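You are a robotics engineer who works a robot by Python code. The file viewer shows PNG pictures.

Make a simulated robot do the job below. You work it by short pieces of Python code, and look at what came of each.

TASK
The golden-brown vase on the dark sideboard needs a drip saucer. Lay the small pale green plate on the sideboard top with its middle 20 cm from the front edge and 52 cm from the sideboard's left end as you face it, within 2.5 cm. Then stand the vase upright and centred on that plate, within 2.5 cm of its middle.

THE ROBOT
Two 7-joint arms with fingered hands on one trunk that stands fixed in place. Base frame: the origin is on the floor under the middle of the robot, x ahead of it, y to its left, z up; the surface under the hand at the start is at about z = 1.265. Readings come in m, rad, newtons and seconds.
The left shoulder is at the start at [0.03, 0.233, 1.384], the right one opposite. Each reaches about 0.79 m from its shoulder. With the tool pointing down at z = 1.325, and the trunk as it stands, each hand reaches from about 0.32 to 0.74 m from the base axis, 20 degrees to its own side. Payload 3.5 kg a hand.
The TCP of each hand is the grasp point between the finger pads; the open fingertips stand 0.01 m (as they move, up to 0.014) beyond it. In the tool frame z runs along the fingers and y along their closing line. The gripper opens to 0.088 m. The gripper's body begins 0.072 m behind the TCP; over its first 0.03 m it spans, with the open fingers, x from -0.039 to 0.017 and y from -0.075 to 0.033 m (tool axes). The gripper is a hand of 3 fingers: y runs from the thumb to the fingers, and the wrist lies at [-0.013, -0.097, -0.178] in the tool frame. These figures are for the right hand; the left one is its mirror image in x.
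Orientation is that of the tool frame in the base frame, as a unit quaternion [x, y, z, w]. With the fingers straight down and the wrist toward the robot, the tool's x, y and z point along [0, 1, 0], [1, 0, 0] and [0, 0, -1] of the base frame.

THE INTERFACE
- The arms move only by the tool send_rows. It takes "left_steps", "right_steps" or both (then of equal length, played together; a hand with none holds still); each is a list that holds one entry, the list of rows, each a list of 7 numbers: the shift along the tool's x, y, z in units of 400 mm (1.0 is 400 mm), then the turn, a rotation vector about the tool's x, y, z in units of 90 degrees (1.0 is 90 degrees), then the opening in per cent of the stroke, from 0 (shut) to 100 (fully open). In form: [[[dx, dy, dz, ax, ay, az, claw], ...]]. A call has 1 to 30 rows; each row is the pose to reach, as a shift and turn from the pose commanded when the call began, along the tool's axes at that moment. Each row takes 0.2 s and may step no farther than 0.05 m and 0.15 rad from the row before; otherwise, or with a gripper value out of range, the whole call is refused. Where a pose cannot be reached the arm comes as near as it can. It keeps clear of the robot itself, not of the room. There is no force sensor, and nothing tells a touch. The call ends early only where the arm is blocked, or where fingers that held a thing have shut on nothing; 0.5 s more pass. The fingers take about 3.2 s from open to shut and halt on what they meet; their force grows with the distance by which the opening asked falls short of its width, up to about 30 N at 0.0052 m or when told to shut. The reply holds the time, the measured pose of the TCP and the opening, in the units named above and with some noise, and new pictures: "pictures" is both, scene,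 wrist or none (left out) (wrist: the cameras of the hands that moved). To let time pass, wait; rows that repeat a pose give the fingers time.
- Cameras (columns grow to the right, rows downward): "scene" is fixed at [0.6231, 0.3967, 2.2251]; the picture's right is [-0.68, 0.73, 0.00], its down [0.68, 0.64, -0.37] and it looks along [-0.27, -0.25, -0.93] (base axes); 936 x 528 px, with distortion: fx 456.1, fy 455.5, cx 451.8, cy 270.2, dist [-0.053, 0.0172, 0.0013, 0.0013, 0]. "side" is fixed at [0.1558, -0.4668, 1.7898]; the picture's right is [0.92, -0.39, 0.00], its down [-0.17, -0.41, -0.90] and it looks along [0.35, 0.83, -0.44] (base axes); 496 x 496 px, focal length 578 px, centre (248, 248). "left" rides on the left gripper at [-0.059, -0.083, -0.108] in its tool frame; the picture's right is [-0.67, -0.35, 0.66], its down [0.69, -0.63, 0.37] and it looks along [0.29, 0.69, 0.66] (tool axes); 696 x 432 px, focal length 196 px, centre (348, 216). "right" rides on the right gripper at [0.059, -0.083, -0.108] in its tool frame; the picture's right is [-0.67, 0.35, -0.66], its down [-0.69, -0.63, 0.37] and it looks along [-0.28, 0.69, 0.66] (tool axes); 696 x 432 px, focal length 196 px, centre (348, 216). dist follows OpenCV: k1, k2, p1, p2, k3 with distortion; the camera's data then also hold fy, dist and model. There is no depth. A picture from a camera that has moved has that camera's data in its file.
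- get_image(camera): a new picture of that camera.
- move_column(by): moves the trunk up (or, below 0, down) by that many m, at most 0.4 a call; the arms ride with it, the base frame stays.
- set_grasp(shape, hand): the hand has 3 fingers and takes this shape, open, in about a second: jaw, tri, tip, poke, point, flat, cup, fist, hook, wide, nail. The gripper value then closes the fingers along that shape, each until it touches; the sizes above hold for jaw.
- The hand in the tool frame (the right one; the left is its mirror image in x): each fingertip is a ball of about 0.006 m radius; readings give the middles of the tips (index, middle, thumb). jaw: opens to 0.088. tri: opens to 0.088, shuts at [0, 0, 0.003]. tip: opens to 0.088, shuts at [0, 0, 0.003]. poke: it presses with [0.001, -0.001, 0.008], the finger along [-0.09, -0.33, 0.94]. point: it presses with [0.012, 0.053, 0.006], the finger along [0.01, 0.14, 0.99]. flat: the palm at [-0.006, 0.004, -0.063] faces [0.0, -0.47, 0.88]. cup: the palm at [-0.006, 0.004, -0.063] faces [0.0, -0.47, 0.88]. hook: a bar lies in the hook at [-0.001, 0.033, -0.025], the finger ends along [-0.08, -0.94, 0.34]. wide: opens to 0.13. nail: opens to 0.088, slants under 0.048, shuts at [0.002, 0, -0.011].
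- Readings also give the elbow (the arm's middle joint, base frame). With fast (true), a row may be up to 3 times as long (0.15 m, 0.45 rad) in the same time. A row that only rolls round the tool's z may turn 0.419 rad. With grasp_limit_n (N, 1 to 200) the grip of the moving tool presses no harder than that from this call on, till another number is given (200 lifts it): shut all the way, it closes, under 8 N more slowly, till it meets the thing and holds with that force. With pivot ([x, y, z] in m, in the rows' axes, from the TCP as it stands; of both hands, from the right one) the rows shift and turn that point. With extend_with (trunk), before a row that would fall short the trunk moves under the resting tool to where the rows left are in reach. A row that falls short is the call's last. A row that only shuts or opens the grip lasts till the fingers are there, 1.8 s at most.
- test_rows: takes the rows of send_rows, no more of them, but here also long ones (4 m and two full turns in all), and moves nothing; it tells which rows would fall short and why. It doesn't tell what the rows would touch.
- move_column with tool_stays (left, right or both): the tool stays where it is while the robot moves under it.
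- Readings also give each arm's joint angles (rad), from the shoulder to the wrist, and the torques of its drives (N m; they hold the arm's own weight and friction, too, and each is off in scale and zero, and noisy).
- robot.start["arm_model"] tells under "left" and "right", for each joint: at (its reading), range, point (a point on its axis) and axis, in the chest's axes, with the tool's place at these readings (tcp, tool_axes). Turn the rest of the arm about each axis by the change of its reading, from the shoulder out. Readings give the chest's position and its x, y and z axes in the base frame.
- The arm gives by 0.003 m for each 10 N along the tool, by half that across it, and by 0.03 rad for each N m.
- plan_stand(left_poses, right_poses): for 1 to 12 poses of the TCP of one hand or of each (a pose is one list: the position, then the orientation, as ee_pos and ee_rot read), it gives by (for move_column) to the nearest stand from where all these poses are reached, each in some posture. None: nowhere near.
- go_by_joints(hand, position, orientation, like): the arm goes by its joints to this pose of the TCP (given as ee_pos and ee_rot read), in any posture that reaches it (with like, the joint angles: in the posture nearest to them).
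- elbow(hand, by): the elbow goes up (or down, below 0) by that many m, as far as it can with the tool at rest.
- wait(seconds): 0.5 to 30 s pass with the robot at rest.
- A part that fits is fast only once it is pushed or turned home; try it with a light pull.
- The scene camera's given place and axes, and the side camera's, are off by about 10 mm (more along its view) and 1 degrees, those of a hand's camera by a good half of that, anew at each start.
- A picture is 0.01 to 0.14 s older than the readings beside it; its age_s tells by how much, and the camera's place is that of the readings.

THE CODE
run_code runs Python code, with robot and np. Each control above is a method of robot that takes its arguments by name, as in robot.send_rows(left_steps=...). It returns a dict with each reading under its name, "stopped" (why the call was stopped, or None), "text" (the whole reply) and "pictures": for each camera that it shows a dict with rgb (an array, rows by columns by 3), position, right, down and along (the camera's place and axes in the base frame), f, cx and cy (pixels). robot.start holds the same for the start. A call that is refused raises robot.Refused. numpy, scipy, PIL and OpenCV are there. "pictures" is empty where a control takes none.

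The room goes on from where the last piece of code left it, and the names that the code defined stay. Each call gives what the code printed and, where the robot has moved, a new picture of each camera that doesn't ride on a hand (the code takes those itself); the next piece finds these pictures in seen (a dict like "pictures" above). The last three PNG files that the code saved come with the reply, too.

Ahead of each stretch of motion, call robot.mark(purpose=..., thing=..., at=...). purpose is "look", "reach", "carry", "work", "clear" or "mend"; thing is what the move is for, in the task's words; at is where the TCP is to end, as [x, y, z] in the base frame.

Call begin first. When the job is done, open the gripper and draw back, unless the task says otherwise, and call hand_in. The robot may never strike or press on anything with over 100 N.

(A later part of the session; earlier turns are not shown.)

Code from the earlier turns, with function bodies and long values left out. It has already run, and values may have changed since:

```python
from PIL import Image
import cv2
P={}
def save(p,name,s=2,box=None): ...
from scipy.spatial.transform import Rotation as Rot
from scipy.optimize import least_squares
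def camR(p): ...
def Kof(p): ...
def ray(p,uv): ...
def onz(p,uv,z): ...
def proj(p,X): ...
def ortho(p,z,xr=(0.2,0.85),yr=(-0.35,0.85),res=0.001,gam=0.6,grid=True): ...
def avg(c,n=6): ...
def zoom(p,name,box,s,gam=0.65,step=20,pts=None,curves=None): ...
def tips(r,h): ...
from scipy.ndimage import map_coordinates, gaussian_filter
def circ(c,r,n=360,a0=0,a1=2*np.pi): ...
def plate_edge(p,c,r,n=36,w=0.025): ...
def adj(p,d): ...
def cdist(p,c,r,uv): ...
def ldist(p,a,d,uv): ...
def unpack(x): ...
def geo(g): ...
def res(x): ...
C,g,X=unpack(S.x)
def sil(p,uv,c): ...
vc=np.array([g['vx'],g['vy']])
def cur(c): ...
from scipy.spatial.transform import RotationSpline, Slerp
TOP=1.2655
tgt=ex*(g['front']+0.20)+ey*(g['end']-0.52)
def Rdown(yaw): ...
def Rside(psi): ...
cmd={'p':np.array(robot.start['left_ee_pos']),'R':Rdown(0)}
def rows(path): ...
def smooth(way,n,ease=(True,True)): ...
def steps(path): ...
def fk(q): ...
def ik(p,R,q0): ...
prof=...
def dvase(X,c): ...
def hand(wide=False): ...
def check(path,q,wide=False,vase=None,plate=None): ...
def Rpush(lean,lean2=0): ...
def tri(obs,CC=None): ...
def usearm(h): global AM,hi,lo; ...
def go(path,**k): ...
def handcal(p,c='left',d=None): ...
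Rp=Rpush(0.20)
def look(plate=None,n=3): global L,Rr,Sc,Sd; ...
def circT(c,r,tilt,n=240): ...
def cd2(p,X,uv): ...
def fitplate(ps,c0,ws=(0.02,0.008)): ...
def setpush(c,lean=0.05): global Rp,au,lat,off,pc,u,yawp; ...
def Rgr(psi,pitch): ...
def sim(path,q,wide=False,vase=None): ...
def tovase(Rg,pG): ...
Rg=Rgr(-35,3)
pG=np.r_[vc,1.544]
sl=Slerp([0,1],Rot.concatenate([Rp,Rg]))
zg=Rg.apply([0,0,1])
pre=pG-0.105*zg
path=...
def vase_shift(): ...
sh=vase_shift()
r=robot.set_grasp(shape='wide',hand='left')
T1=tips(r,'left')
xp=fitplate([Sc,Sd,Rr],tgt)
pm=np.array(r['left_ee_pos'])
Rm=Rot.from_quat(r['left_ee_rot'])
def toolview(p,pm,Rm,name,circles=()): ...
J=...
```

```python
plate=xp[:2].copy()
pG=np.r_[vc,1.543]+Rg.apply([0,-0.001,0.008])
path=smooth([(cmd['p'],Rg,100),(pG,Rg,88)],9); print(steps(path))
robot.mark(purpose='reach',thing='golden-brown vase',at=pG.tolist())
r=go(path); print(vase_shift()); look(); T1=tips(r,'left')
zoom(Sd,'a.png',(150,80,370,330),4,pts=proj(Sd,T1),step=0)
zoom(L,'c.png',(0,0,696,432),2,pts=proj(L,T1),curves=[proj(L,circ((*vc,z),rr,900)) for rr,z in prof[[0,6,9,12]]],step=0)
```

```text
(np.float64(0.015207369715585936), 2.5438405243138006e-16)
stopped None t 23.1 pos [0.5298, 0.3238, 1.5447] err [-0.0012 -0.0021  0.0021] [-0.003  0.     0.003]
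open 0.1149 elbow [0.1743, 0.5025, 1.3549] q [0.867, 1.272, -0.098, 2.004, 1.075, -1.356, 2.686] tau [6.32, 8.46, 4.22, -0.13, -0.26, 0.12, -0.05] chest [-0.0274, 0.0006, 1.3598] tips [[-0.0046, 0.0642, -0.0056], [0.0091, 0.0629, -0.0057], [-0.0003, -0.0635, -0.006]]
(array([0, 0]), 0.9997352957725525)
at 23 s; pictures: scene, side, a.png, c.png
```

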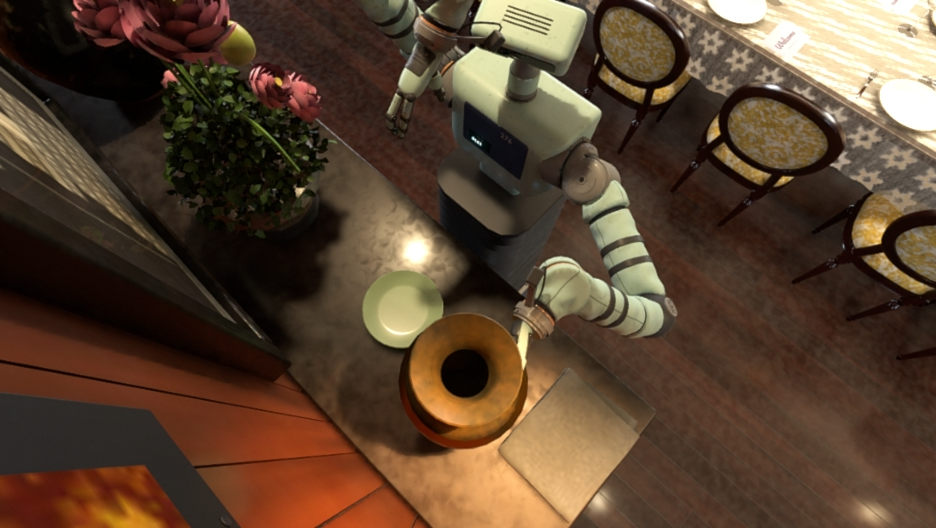

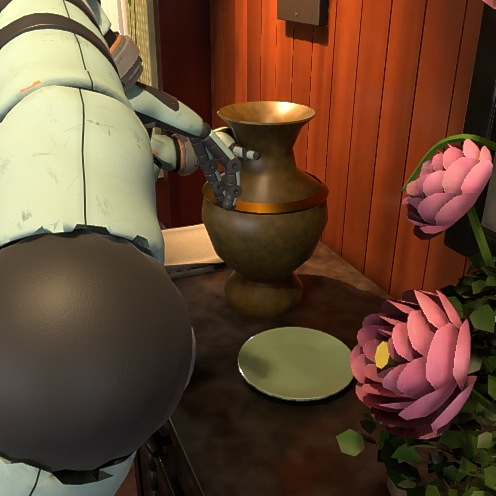

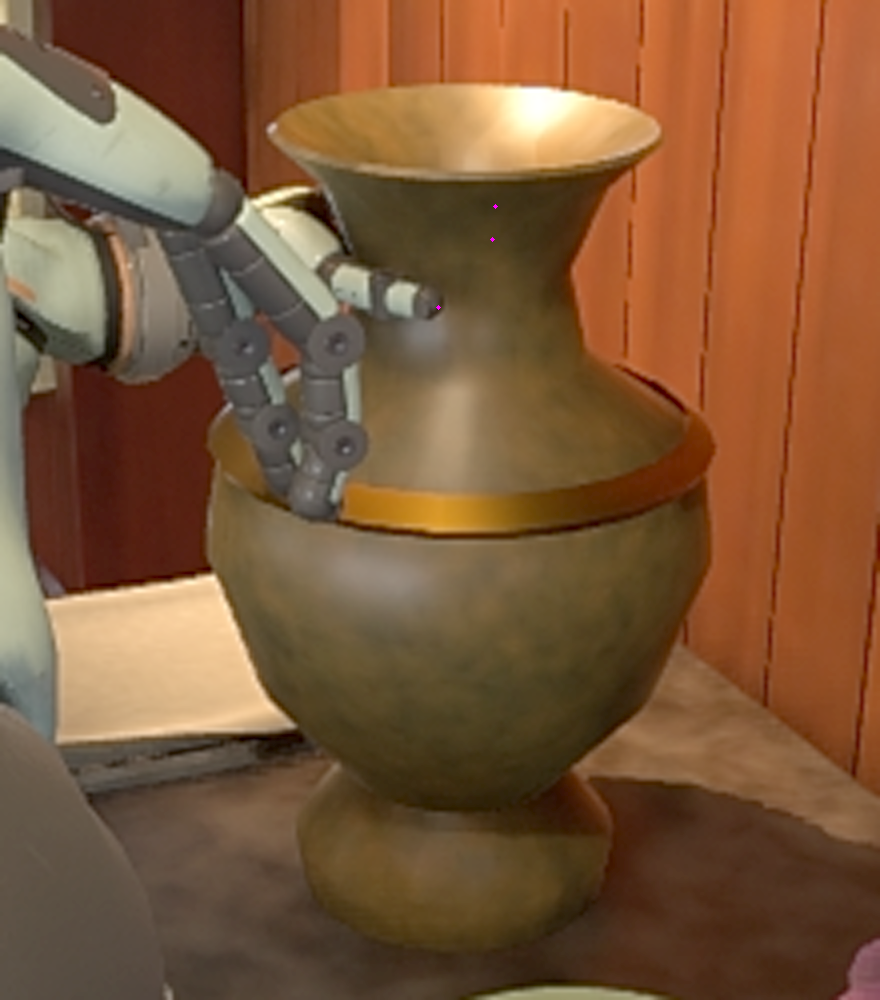

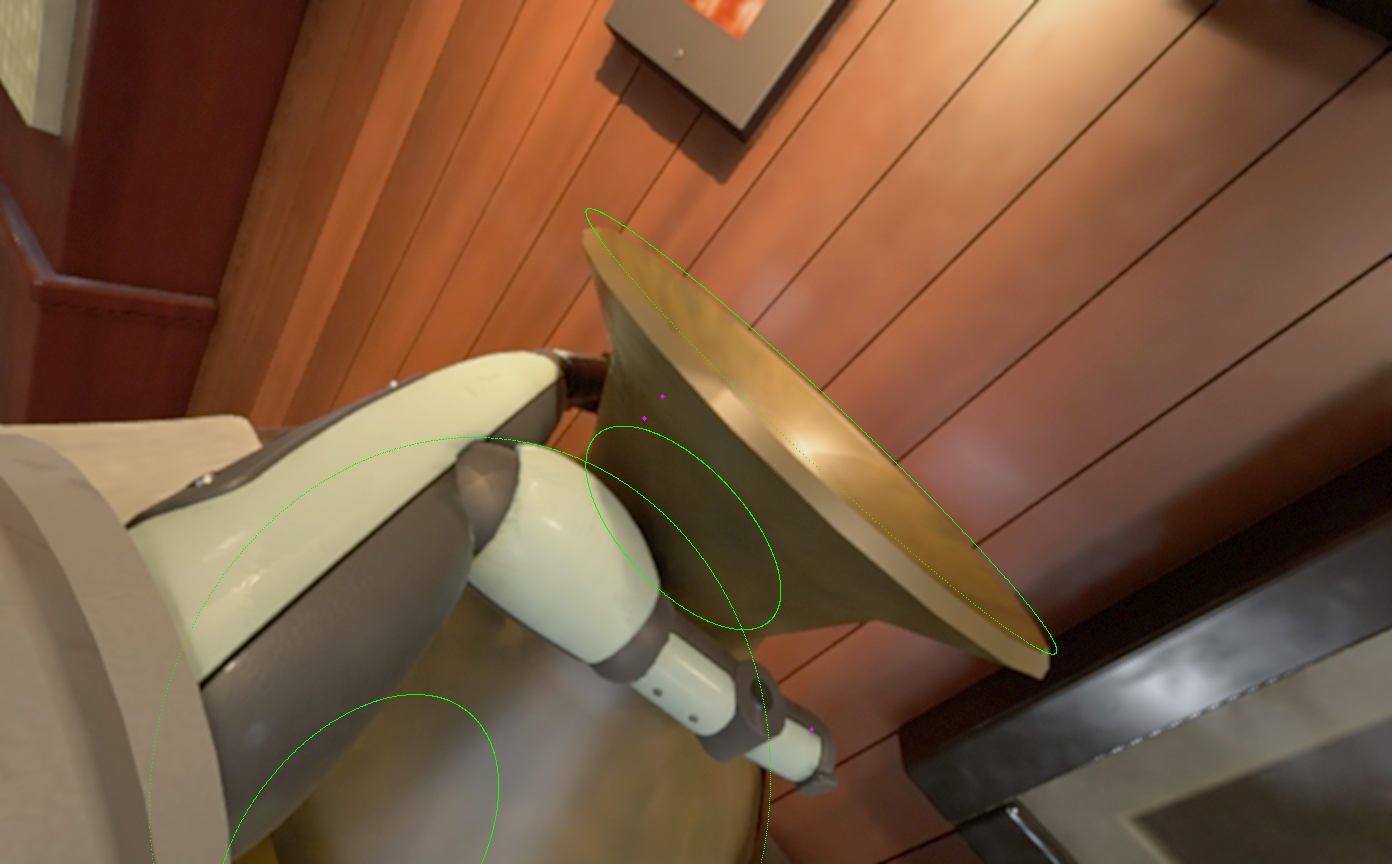

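```python
pG=cmd['p']+Rg.apply([0,0.0012,0])+[0,0,-0.002]
r=go([(pG,Rg,80),(pG,Rg,73),(pG,Rg,0)]); print(r['text']); print(vase_shift()); look(); T1=tips(r,'left')
Lg=L; rg=r
zoom(Sd,'a.png',(150,80,370,330),4,pts=proj(Sd,T1),step=0,curves=[proj(Sd,circ((*vc,z),rr,900)) for rr,z in prof[[0,6,12]]])
zoom(L,'c.png',(0,0,696,432),2,pts=proj(L,T1),step=0)
```

```text
stopped None t 26.1 pos [0.5313, 0.3285, 1.541] err [-0.0004  0.0017  0.0004] [-0.004  0.002  0.001]
open 0.0911 elbow [0.1751, 0.5017, 1.3536] q [0.86, 1.272, -0.096, 2.005, 1.07, -1.351, 2.684] tau [6.53, 8.29, 3.86, 1.7, 0.38, 0.66, -0.24] chest [-0.0267, 0.0026, 1.3594] tips [[-0.0045, 0.0526, 0.001], [0.0094, 0.0482, 0.0031], [0.0001, -0.0499, 0.0011]]
time: 26.1
left_ee_pos: [0.5313, 0.3285, 1.541]
left_ee_rot: [0.216, 0.692, -0.208, 0.656]
left_opening: 0.0911
left_shape: wide
left_fingertips: [[-0.0045, 0.0526, 0.001], [0.0094, 0.0482, 0.0031], [0.0001, -0.0499, 0.0011]]
left_joint angles: [0.86, 1.272, -0.096, 2.005, 1.07, -1.351, 2.684]
left_joint torques: [6.53, 8.29, 3.86, 1.7, 0.38, 0.66, -0.24]
left_elbow: [0.1751, 0.5017, 1.3536]
right_ee_pos: [0.2817, -0.0012, 1.6001]
right_ee_rot: [0.707, 0.708, -0.001, -0.002]
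right_opening: 0.0878
right_shape: jaw
right_fingertips: [[0.0062, 0.0488, 0.0022], [-0.0092, 0.0503, 0.0029], [-0.0003, -0.0498, 0.0009]]
right_joint angles: [2.585, 0.819, -1.276, 1.511, -1.997, 2.297, -2.644]
right_joint torques: [4.95, 3.07, 3.14, -5.05, -0.15, -0.21, 0.0]
right_elbow: [0.1616, -0.2781, 1.6614]
left joints allow a turn about the tool's z of: [6.283, -0.349]
trunk travel left (down, up): [-0.434, 0.021]
chest position: [-0.0267, 0.0026, 1.3594]
chest axes: [[1.0, 0.0001, -0.0033], [-0.0001, 1.0, -0.003], [0.0033, 0.003, 1.0]]
(array([0, 0]), 0.9977948069572449)
at 26 s; pictures: scene, side, a.png, c.png
```

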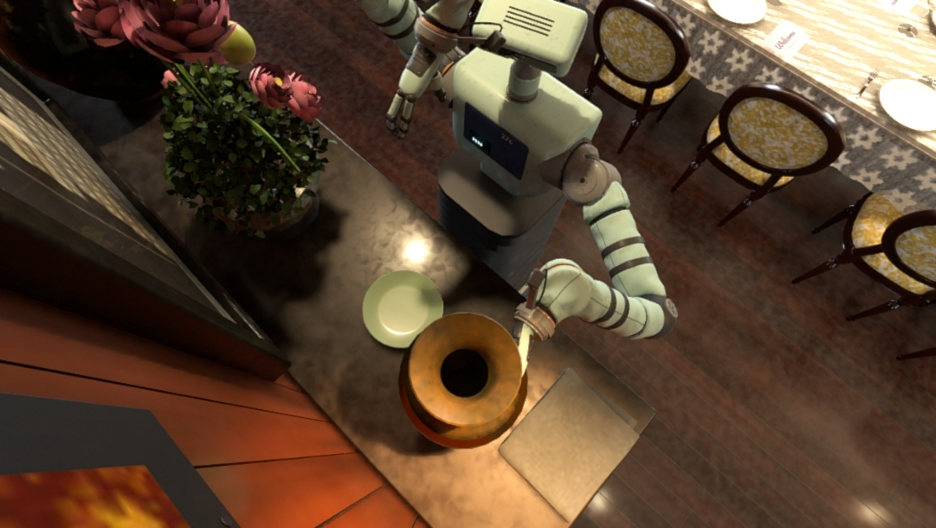

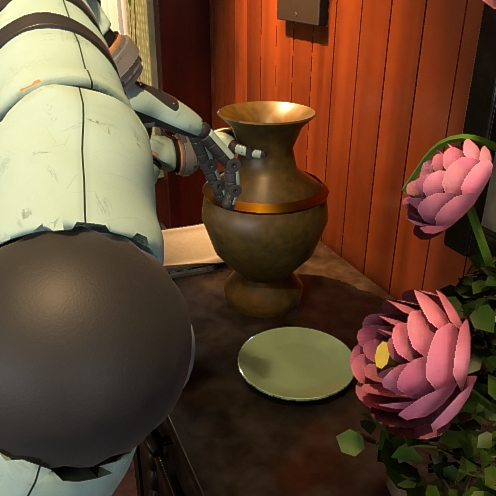

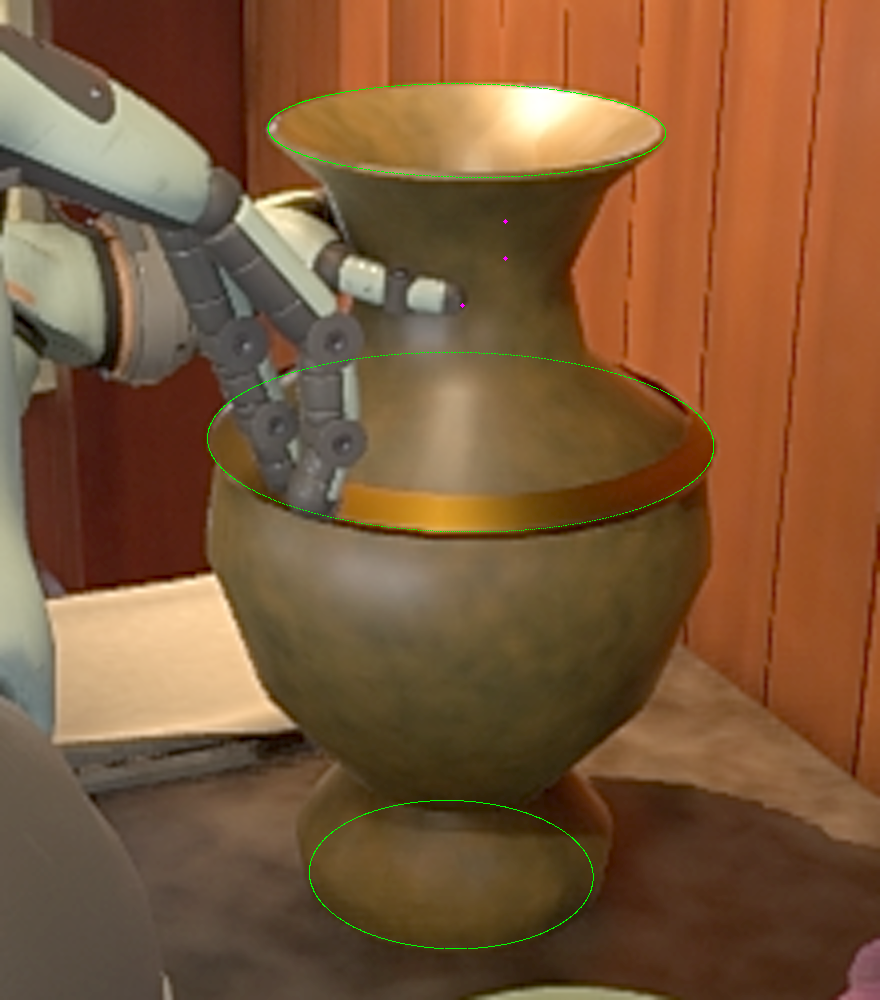

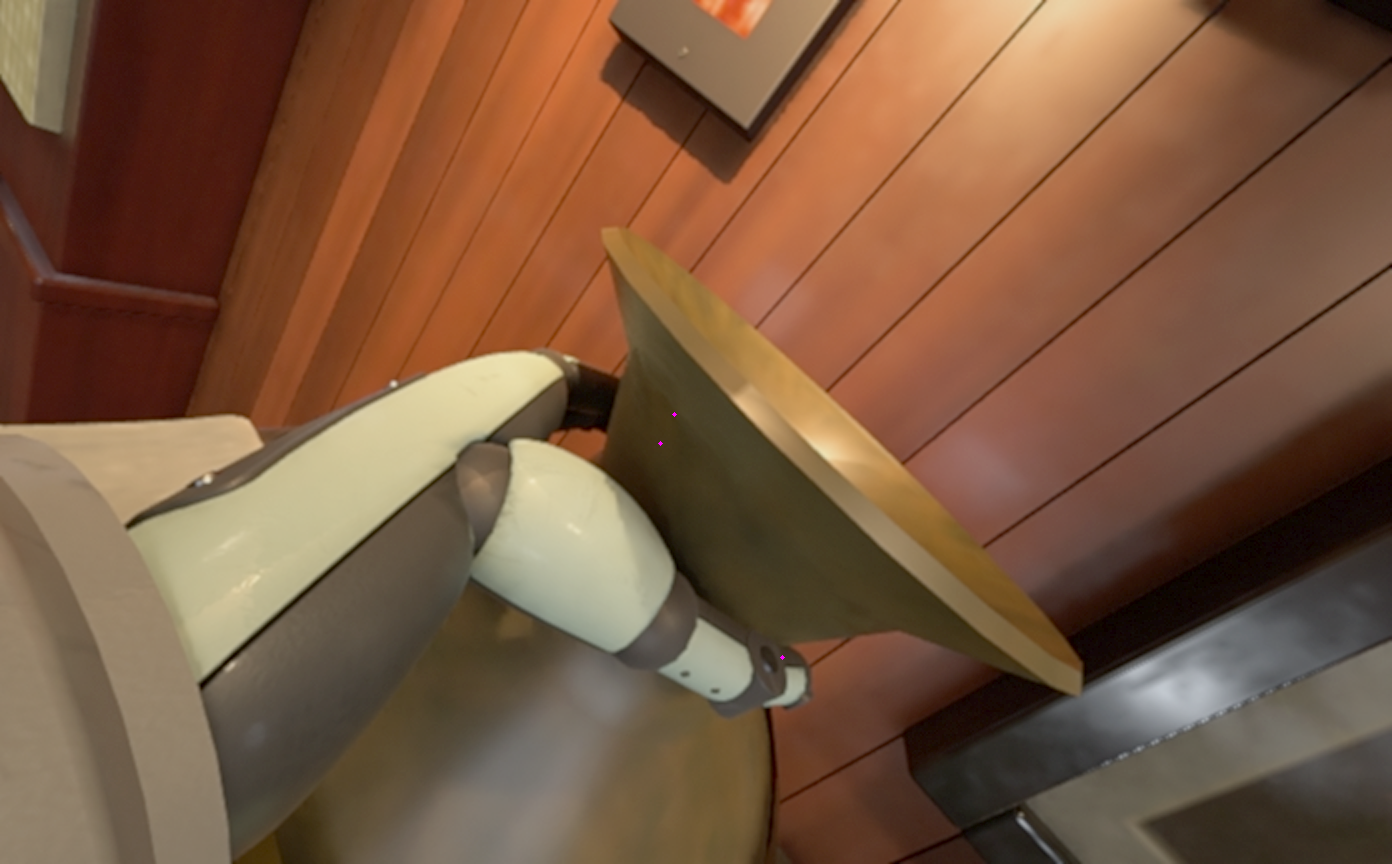

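```python
Rf=Rgr(-55,3); pF=np.r_[plate,1.553]+Rf.apply([0,0,0.008])
robot.mark(purpose='carry',thing='golden-brown vase',at=pF.tolist())
sy=Rg.apply([0,-0.002,0])
r=go([(pG+sy+[0,0,dz],Rg,0) for dz in (0.002,0.006,0.011,0.016,0.02)]); print(vase_shift()); look(); T1=tips(r,'left')
zoom(Sd,'a.png',(150,60,370,330),4,pts=proj(Sd,T1),step=0,curves=[proj(Sd,circ((*vc,z+0.02),rr,900)) for rr,z in prof[[0,6,12]]])
zoom(L,'c.png',(0,0,696,432),2,pts=proj(L,T1),step=0)
zoom(Rr,'b.png',(90,0,430,280),3,step=0,curves=[proj(Rr,circ((*vc,z+0.02),rr,900)) for rr,z in prof[[0,6,12]]])
```

```text
stopped None t 27.5 pos [0.5341, 0.3237, 1.5576] err [ 0.0036 -0.0015 -0.003 ] [-0.013  0.002 -0.001]
open 0.0912 elbow [0.181, 0.4985, 1.3629] q [0.92, 1.274, -0.11, 1.988, 1.105, -1.384, 2.691] tau [13.54, 13.67, 12.32, 0.23, -2.98, 1.04, 0.21] chest [-0.0229, 0.0034, 1.3614] tips [[-0.0007, 0.0511, 0.0015], [0.0109, 0.0457, 0.0048], [0.0072, -0.0506, 0.0005]]
(array([-5, -1]), 0.9980643391609192)
at 27 s; pictures: scene, side, a.png, c.png, b.png
```

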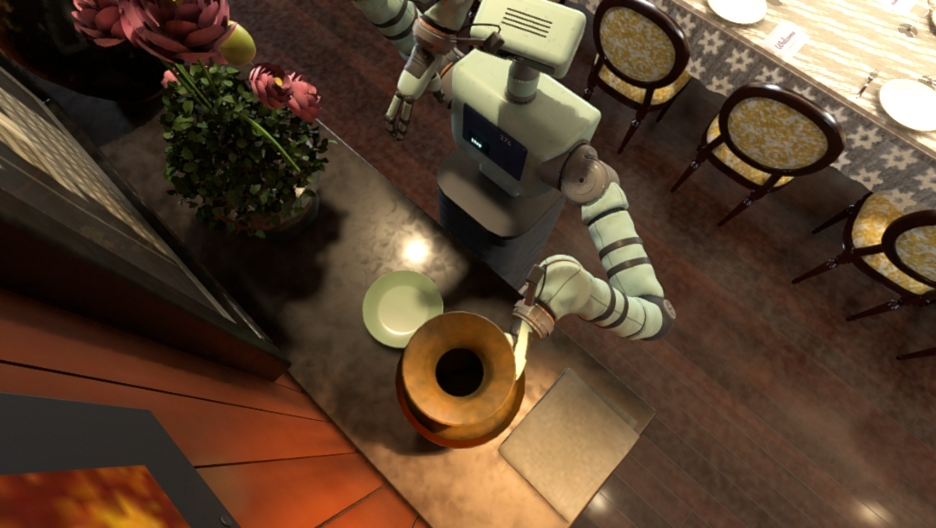

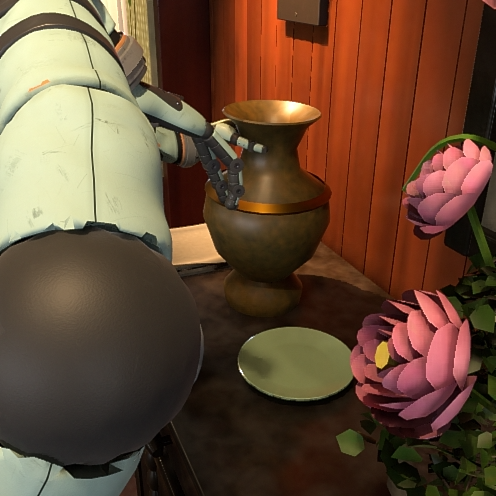

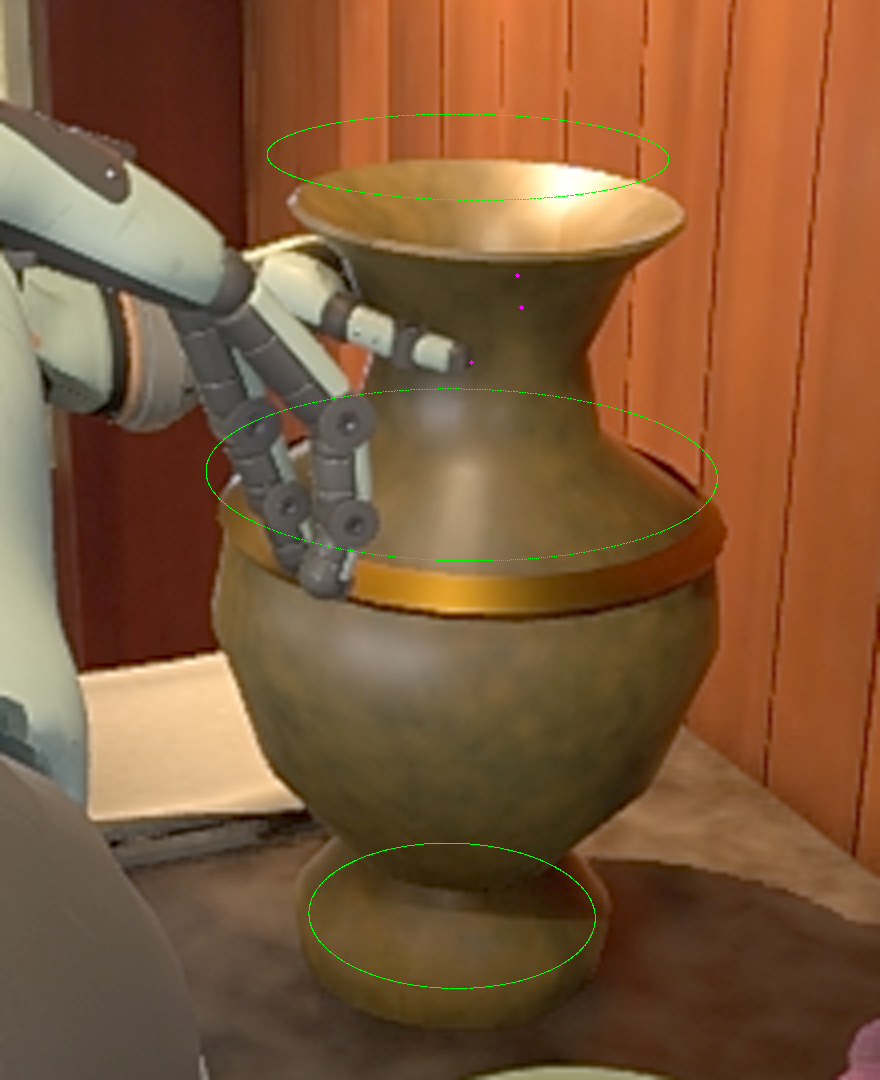

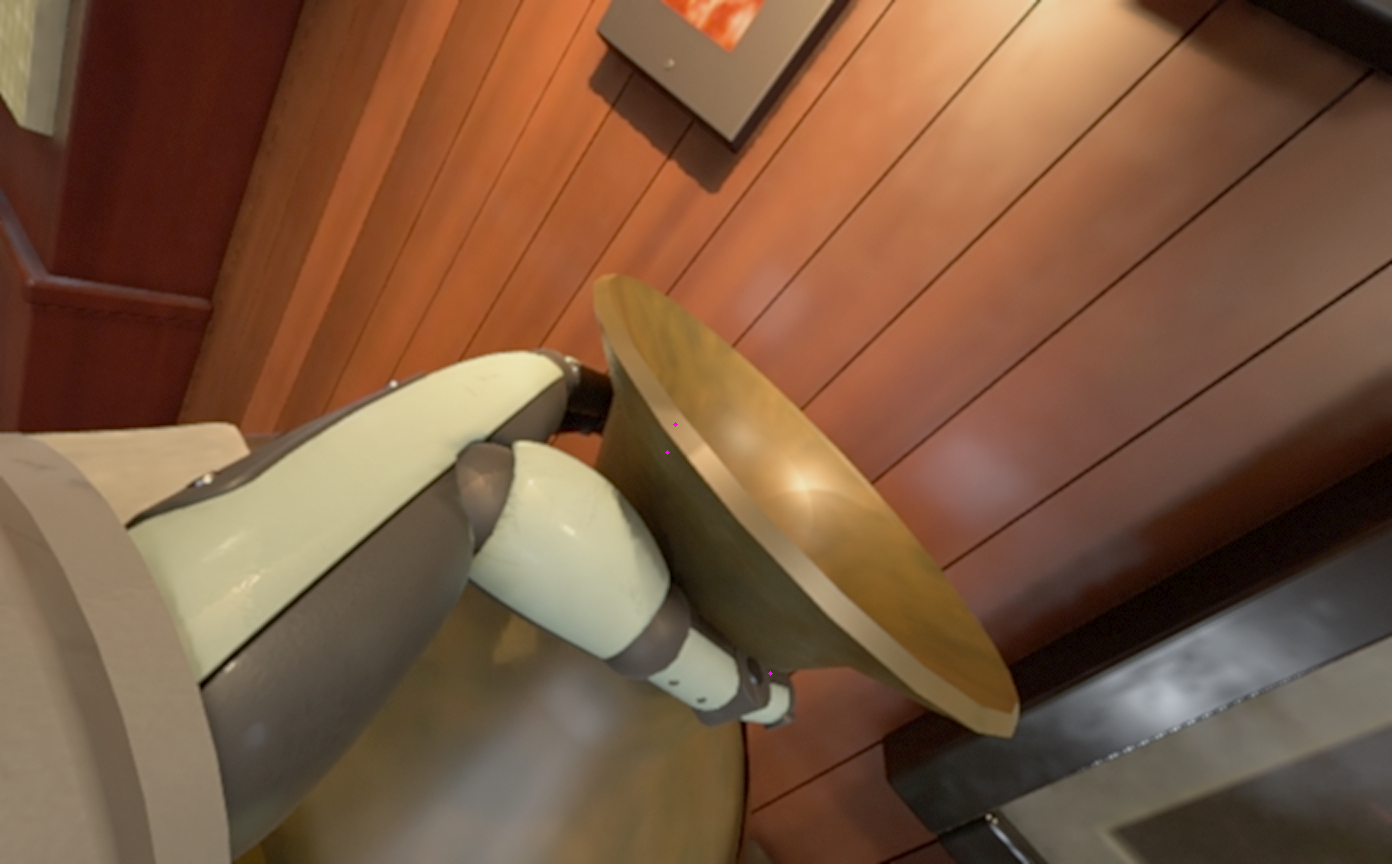

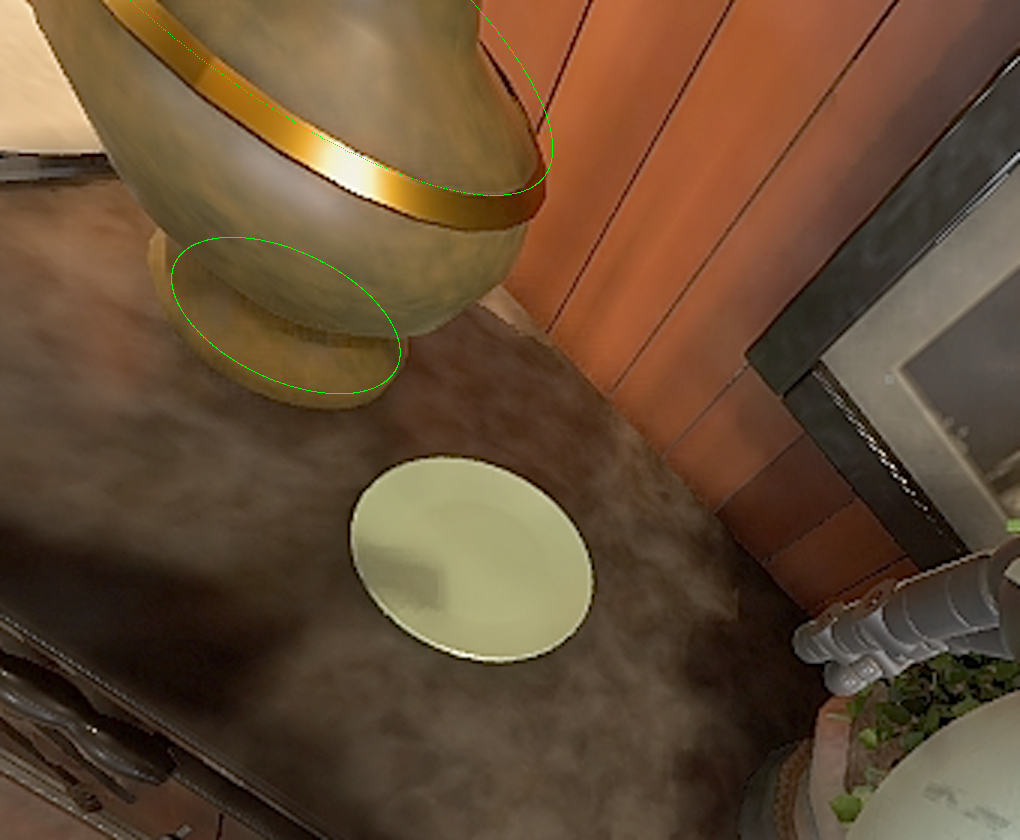

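```python
print(r['text'])
def jac(q):
    q=np.array(q); p0,R0,_=fk(q); J=np.zeros((6,7))
    for i in range(7):
        d=np.zeros(7); d[i]=1e-5; p1,R1,_=fk(q+d); J[:3,i]=(p1-p0)/1e-5; J[3:,i]=(R1*R0.inv()).as_rotvec()/1e-5
    return J
tau0=np.array([6.32, 8.46, 4.22, -0.13, -0.26, 0.12, -0.05])
def load(r):
    J=jac(r['left_joint angles']); dt=np.array(r['left_joint torques'])-tau0; w=np.array([.5,.5,.7,1,3,3,3])
    F=np.linalg.lstsq(J[:3].T*w[:,None],dt*w,rcond=None)[0]
    print('F',F.round(1),'res',(dt-J[:3].T@F).round(2),'Jz',J[2].round(3)); return F
load(rg); load(r)
# vase pose from its outline in the two fixed cameras, against the start pictures
def edge_at(p,X,Nn,w=6):
    G=gaussian_filter(p['rgb'].astype(float),(0.7,0.7,0)); a=proj(p,X); n=proj(p,X+Nn*0.001)-a; n/=np.linalg.norm(n,axis=1,keepdims=True); return a,n
ang=np.linspace(0,2*np.pi,120,endpoint=False)
pfd=np.concatenate([np.linspace(a,b,8,endpoint=False) for a,b in zip(prof,prof[1:])]+[prof[-1:]])
def vcurves(p,x,idx=(0,1,6,9,12)):
    R=Rot.from_rotvec([x[3],x[4],0])
    return [proj(p,x[:3]+R.apply(circ((0,0,z-TOP),rr,900))) for rr,z in prof[list(idx)]]
def track(p,p0,box,guess=(0,0),s=30):
    x0,y0,x1,y1=box; t=cv2.GaussianBlur(p0['rgb'],(0,0),.7)[y0:y1,x0:x1]; gx,gy=map(int,guess)
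    X0=max(x0+gx-s,0);Y0=max(y0+gy-s,0)
    im=cv2.GaussianBlur(p['rgb'],(0,0),.7)[Y0:y1+gy+s,X0:x1+gx+s]
    m=cv2.matchTemplate(im,t,cv2.TM_CCOEFF_NORMED); m=cv2.resize(m,None,fx=10,fy=10,interpolation=cv2.INTER_CUBIC); _,sc,_,l=cv2.minMaxLoc(m)
    return ((np.array(l)+.5)/10-.5+[X0-x0,Y0-y0]).round(1),round(sc,3)
print('scene mouth',track(Sc,P['scene'],(428,335,503,410)),'side lip',track(Sd,P['side'],(235,96,300,128)),'side band',track(Sd,P['side'],(250,195,322,218)),'side foot',track(Sd,P['side'],(222,278,305,320)))
```

```text
time: 27.5
left_ee_pos: [0.5341, 0.3237, 1.5576]
left_ee_rot: [0.214, 0.691, -0.212, 0.657]
left_opening: 0.0912
left_shape: wide
left_fingertips: [[-0.0007, 0.0511, 0.0015], [0.0109, 0.0457, 0.0048], [0.0072, -0.0506, 0.0005]]
left_joint angles: [0.92, 1.274, -0.11, 1.988, 1.105, -1.384, 2.691]
left_joint torques: [13.54, 13.67, 12.32, 0.23, -2.98, 1.04, 0.21]
left_elbow: [0.181, 0.4985, 1.3629]
right_ee_pos: [0.2844, -0.0016, 1.6]
right_ee_rot: [0.707, 0.707, -0.002, -0.002]
right_opening: 0.0878
right_shape: jaw
right_fingertips: [[0.0062, 0.0488, 0.0022], [-0.0092, 0.0503, 0.0029], [-0.0003, -0.0498, 0.0009]]
right_joint angles: [2.59, 0.819, -1.276, 1.513, -1.995, 2.3, -2.644]
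right_joint torques: [5.4, 3.45, 3.5, -4.88, -0.1, -0.14, 0.08]
right_elbow: [0.1594, -0.2798, 1.6611]
left joints allow a turn about the tool's z of: [6.283, -0.349]
trunk travel left (down, up): [-0.434, 0.021]
chest position: [-0.0229, 0.0034, 1.3614]
chest axes: [[1.0, -0.0002, -0.0065], [0.0002, 1.0, -0.0027], [0.0065, 0.0027, 1.0]]
F [-3.3 -3.5 -1.2] res [-0.17  0.58  0.04 -0.11  0.01  0.04 -0.11] Jz [ 0.495  0.168  0.415  0.027 -0.113  0.088  0.03 ]
F [-6.8  5.  16.7] res [-1.26  0.37 -0.59  0.5  -0.25  0.09 -0.29] Jz [ 0.493  0.167  0.409  0.02  -0.114  0.088  0.03 ]
scene mouth (array([-5.4, -1.1]), 1.0) side lip (array([ 6.6, -0.2]), 0.989) side band (array([2.6, 0.4]), 0.991) side foot (array([-0.4, -0.4]), 0.969)
at 27 s; pictures: none, as the robot has not moved
```

```python
La=L; Sda=Sd; Sca=Sc; p0=cmd['p'].copy()
r=go([(p0+[0,0,dz],Rg,0) for dz in (0.003,0.007,0.010)]); load(r); look(); T1=tips(r,'left')
def vt(): print('scene mouth',track(Sc,P['scene'],(428,335,503,410)),'side lip',track(Sd,P['side'],(235,96,300,128)),'side band',track(Sd,P['side'],(250,195,322,218)),'side foot',track(Sd,P['side'],(222,278,305,320)))
vt()
def inhand(L,La): print('in hand',track(L,La,(285,125,335,175),s=15),track(L,La,(470,325,520,378),s=15))
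inhand(L,La)
zoom(Sd,'a.png',(150,60,370,330),4,pts=proj(Sd,T1),step=0,curves=[proj(Sd,circ((*vc,z),rr,900)) for rr,z in prof[[0,6,12]]])
zoom(L,'c.png',(0,0,696,432),2,pts=proj(L,T1),step=0)
```

```text
stopped None t 28.6 pos [0.5321, 0.3258, 1.5719] err [0.0016 0.0006 0.0013] [-0.014 -0.001 -0.001]
open 0.0837 elbow [0.1851, 0.4992, 1.3732] q [0.972, 1.278, -0.122, 1.962, 1.14, -1.408, 2.683] tau [13.33, 12.98, 11.91, 0.07, -2.79, 1.2, 0.27] chest [-0.0237, 0.0042, 1.3598] tips [[-0.0009, 0.0506, 0.0011], [0.0101, 0.0479, 0.0038], [0.013, -0.0486, -0.0002]]
F [-4.4  3.8 16.7] res [-1.32  0.17 -0.32  0.44 -0.2   0.08 -0.22] Jz [ 0.492  0.168  0.403  0.016 -0.112  0.089  0.03 ]
scene mouth (array([-3.6, -1.2]), 0.997) side lip (array([10.9, -4.6]), 0.908) side band (array([-0.6, -3.4]), 0.934) side foot (array([-5.6, -6.4]), 0.909)
in hand (array([ 2.6, -1.6]), 0.85) (array([-13.4,   9.6]), 0.974)
at 29 s; pictures: scene, side, a.png, c.png
```

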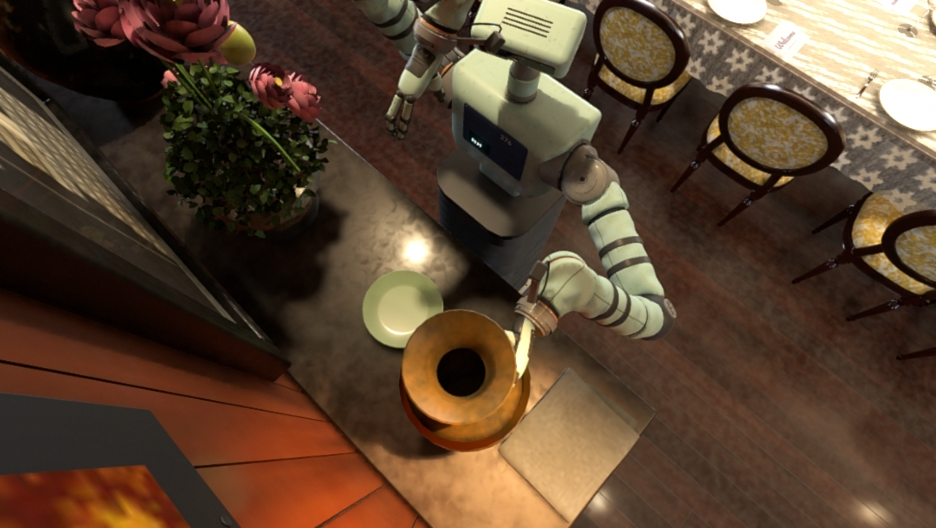

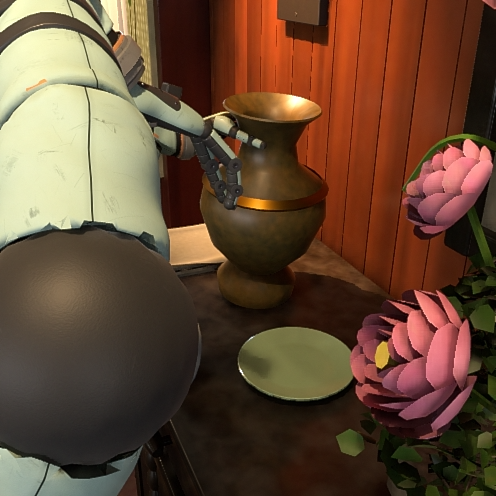

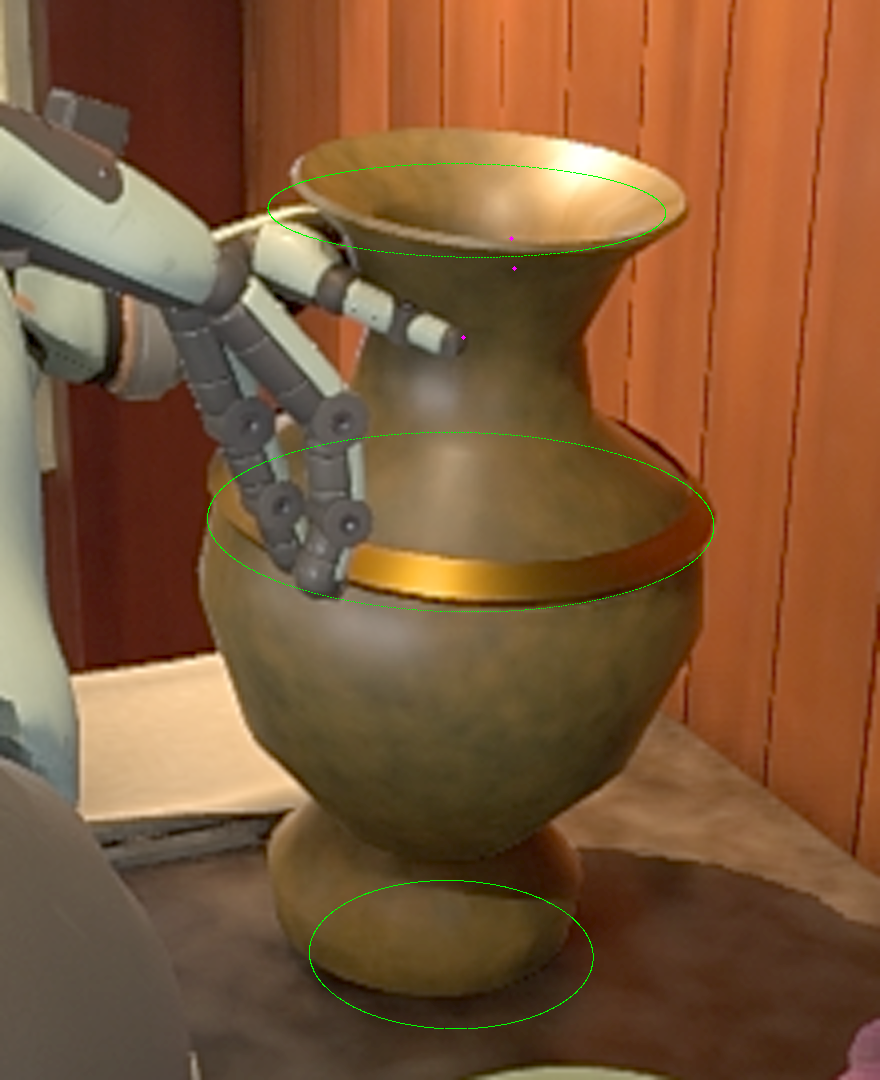

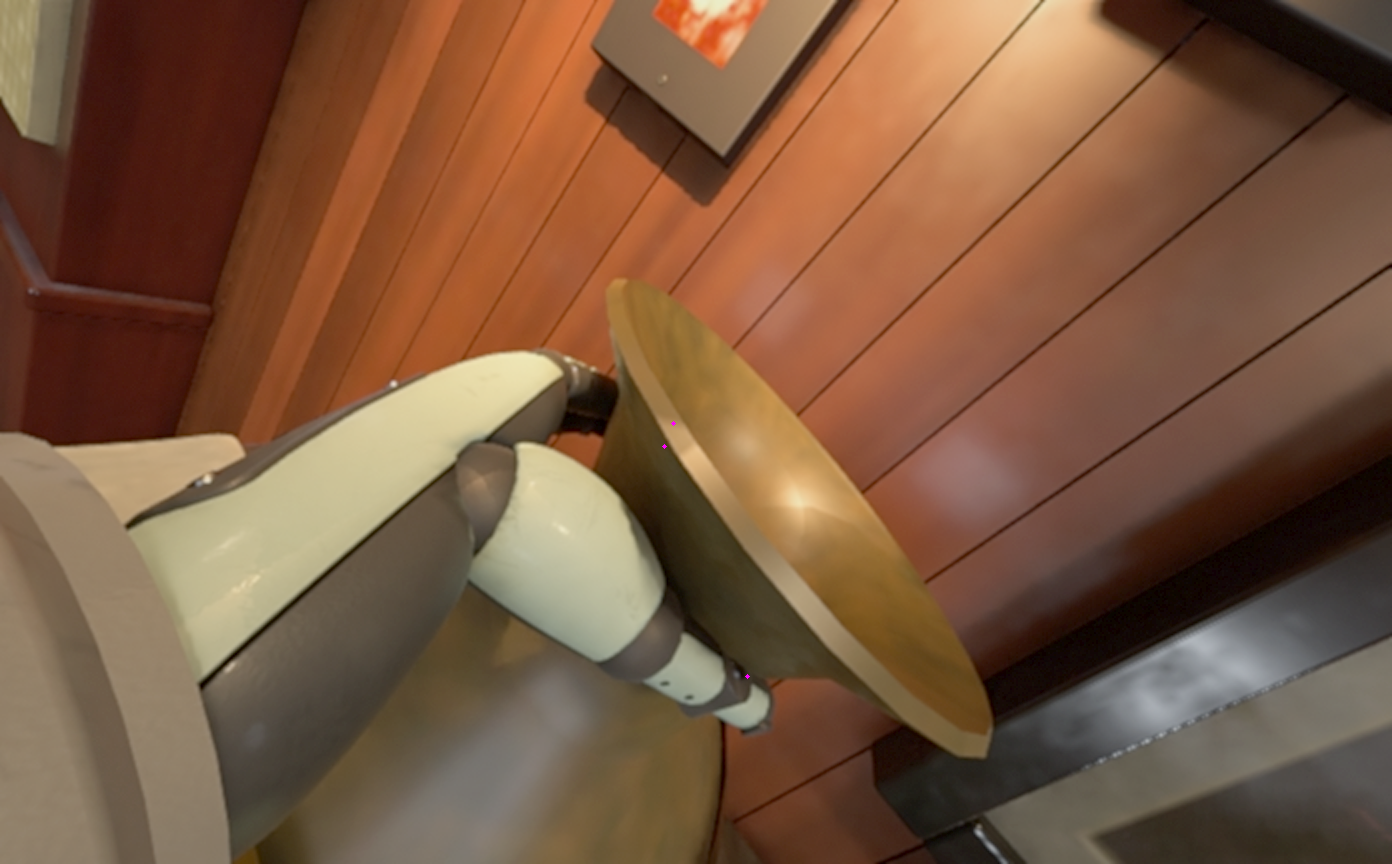

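```python
prof=np.array([(0.0625,1.2655),(0.068,1.296),(0.043,1.33),(0.080,1.365),(0.104,1.427),(0.099,1.466),(0.102,1.471),(0.09,1.487),(0.049,1.511),(0.0415,1.540),(0.057,1.578),(0.0755,1.594),(0.0745,1.597)])
def vmodel(p,x):
    # outline points and crease points (vase frame) seen from camera p
    R=Rot.from_rotvec([x[3],x[4],0]); o=R.inv().apply(p['position']-x[:3])
    pd=np.concatenate([np.linspace(a,b,6,endpoint=False) for a,b in zip(prof,prof[1:])]+[prof[-1:]])
    rings=[circ((0,0,z-TOP),rr,90) for rr,z in pd]; s=4; H,W=p['rgb'].shape[:2]; m=np.zeros((H*s,W*s),np.uint8)
    UV=[proj(p,x[:3]+R.apply(c)) for c in rings]
    for a,b in zip(UV,UV[1:]): cv2.fillConvexPoly(m,cv2.convexHull(np.clip(np.r_[a,b]*s,-2e4,2e4).round().astype(np.int32)),1)
    D=cv2.distanceTransform(m,cv2.DIST_L2,3); G=cv2.GaussianBlur(m.astype(np.float32),(0,0),5)
    X=np.concatenate(rings); uv=np.concatenate(UV); ok=(uv>8).all(1)&(uv[:,0]<W-8)&(uv[:,1]<H-8); X,uv=X[ok],uv[ok]; ij=(uv*s).round().astype(int)
    k=D[ij[:,1],ij[:,0]]<=1.0; X,uv,ij=X[k],uv[k],ij[k]
    _,k=np.unique((uv/4).round(),axis=0,return_index=True); X,uv,ij=X[k],uv[k],ij[k]
    n=np.c_[G[ij[:,1],ij[:,0]-2]-G[ij[:,1],ij[:,0]+2],G[ij[:,1]-2,ij[:,0]]-G[ij[:,1]+2,ij[:,0]]]
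    for rr,z,front in [(0.102,1.471,True),(0.0755,1.594,True)]:
        c=circ((0,0,z-TOP),rr,60); a=proj(p,x[:3]+R.apply(c)); t=np.roll(a,-1,0)-np.roll(a,1,0)
        k=(c[:,:2]@o[:2]/rr/np.linalg.norm(o[:2])>0.4)&(a>8).all(1)&(a[:,0]<W-8)&(a[:,1]<H-8)
        X=np.r_[X,c[k]]; uv=np.r_[uv,a[k]]; n=np.r_[n,np.c_[t[k,1],-t[k,0]]]
    return X,uv,n/(np.linalg.norm(n,axis=1,keepdims=True)+1e-9)
def fitvase(ps,x,ws=(7,5,3,2)):
    x=np.array(x,float); Gs=[gaussian_filter(np.log(p['rgb']+12.),(.7,.7,0)) for p in ps]
    for w in ws:
        O=[]
        for p,G in zip(ps,Gs):
            X,uv,n=vmodel(p,x); t=np.arange(-w,w+.01,.2); q=uv[:,None]+t[None,:,None]*n[:,None]
            v=np.stack([map_coordinates(G[...,c],[q[...,1],q[...,0]],order=1) for c in range(3)],-1); dv=np.gradient(gaussian_filter(v,(0,2,0)),axis=1)
            e=np.abs(dv.mean(2))+3*np.abs(dv-dv.mean(2,keepdims=True)).mean(2); O.append((p,X,uv+n*t[e.argmax(1)][:,None],n))
        f=lambda x:np.concatenate([((proj(p,x[:3]+Rot.from_rotvec([x[3],x[4],0]).apply(X))-e)*n).sum(1) for p,X,e,n in O])
        s=least_squares(f,x,loss='cauchy',f_scale=max(w/4,.6),x_scale=.01); x=s.x
    print('vase foot',x[:3].round(4),'tilt deg about x,y',np.degrees(x[3:]).round(1),'lowest',round(x[2]-.0625*np.linalg.norm(x[3:]),4),'inl',(abs(s.fun)<1).sum(),len(s.fun)); return x
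xv0=fitvase([C['scene'],C['side'],C['right']],[*vc,TOP,0,0])
xv=fitvase([Sc,Sd,Rr],[0.52,0.352,1.278,0.09,0.04])
zoom(Sd,'a.png',(150,60,370,330),4,step=0,pts=vmodel(Sd,xv)[1])
zoom(Sc,'b.png',(360,260,600,480),4,step=0,pts=vmodel(Sc,xv)[1])
zoom(Rr,'c.png',(60,0,400,240),3,step=0,pts=vmodel(Rr,xv)[1])
```

```text
vase foot [0.524  0.3289 1.2648] tilt deg about x,y [-0.5  0.3] lowest 1.2641 inl 364 465
vase foot [0.5165 0.3496 1.2767] tilt deg about x,y [4.8 2.5] lowest 1.2708 inl 345 450
at 29 s; pictures: a.png, b.png, c.png
```

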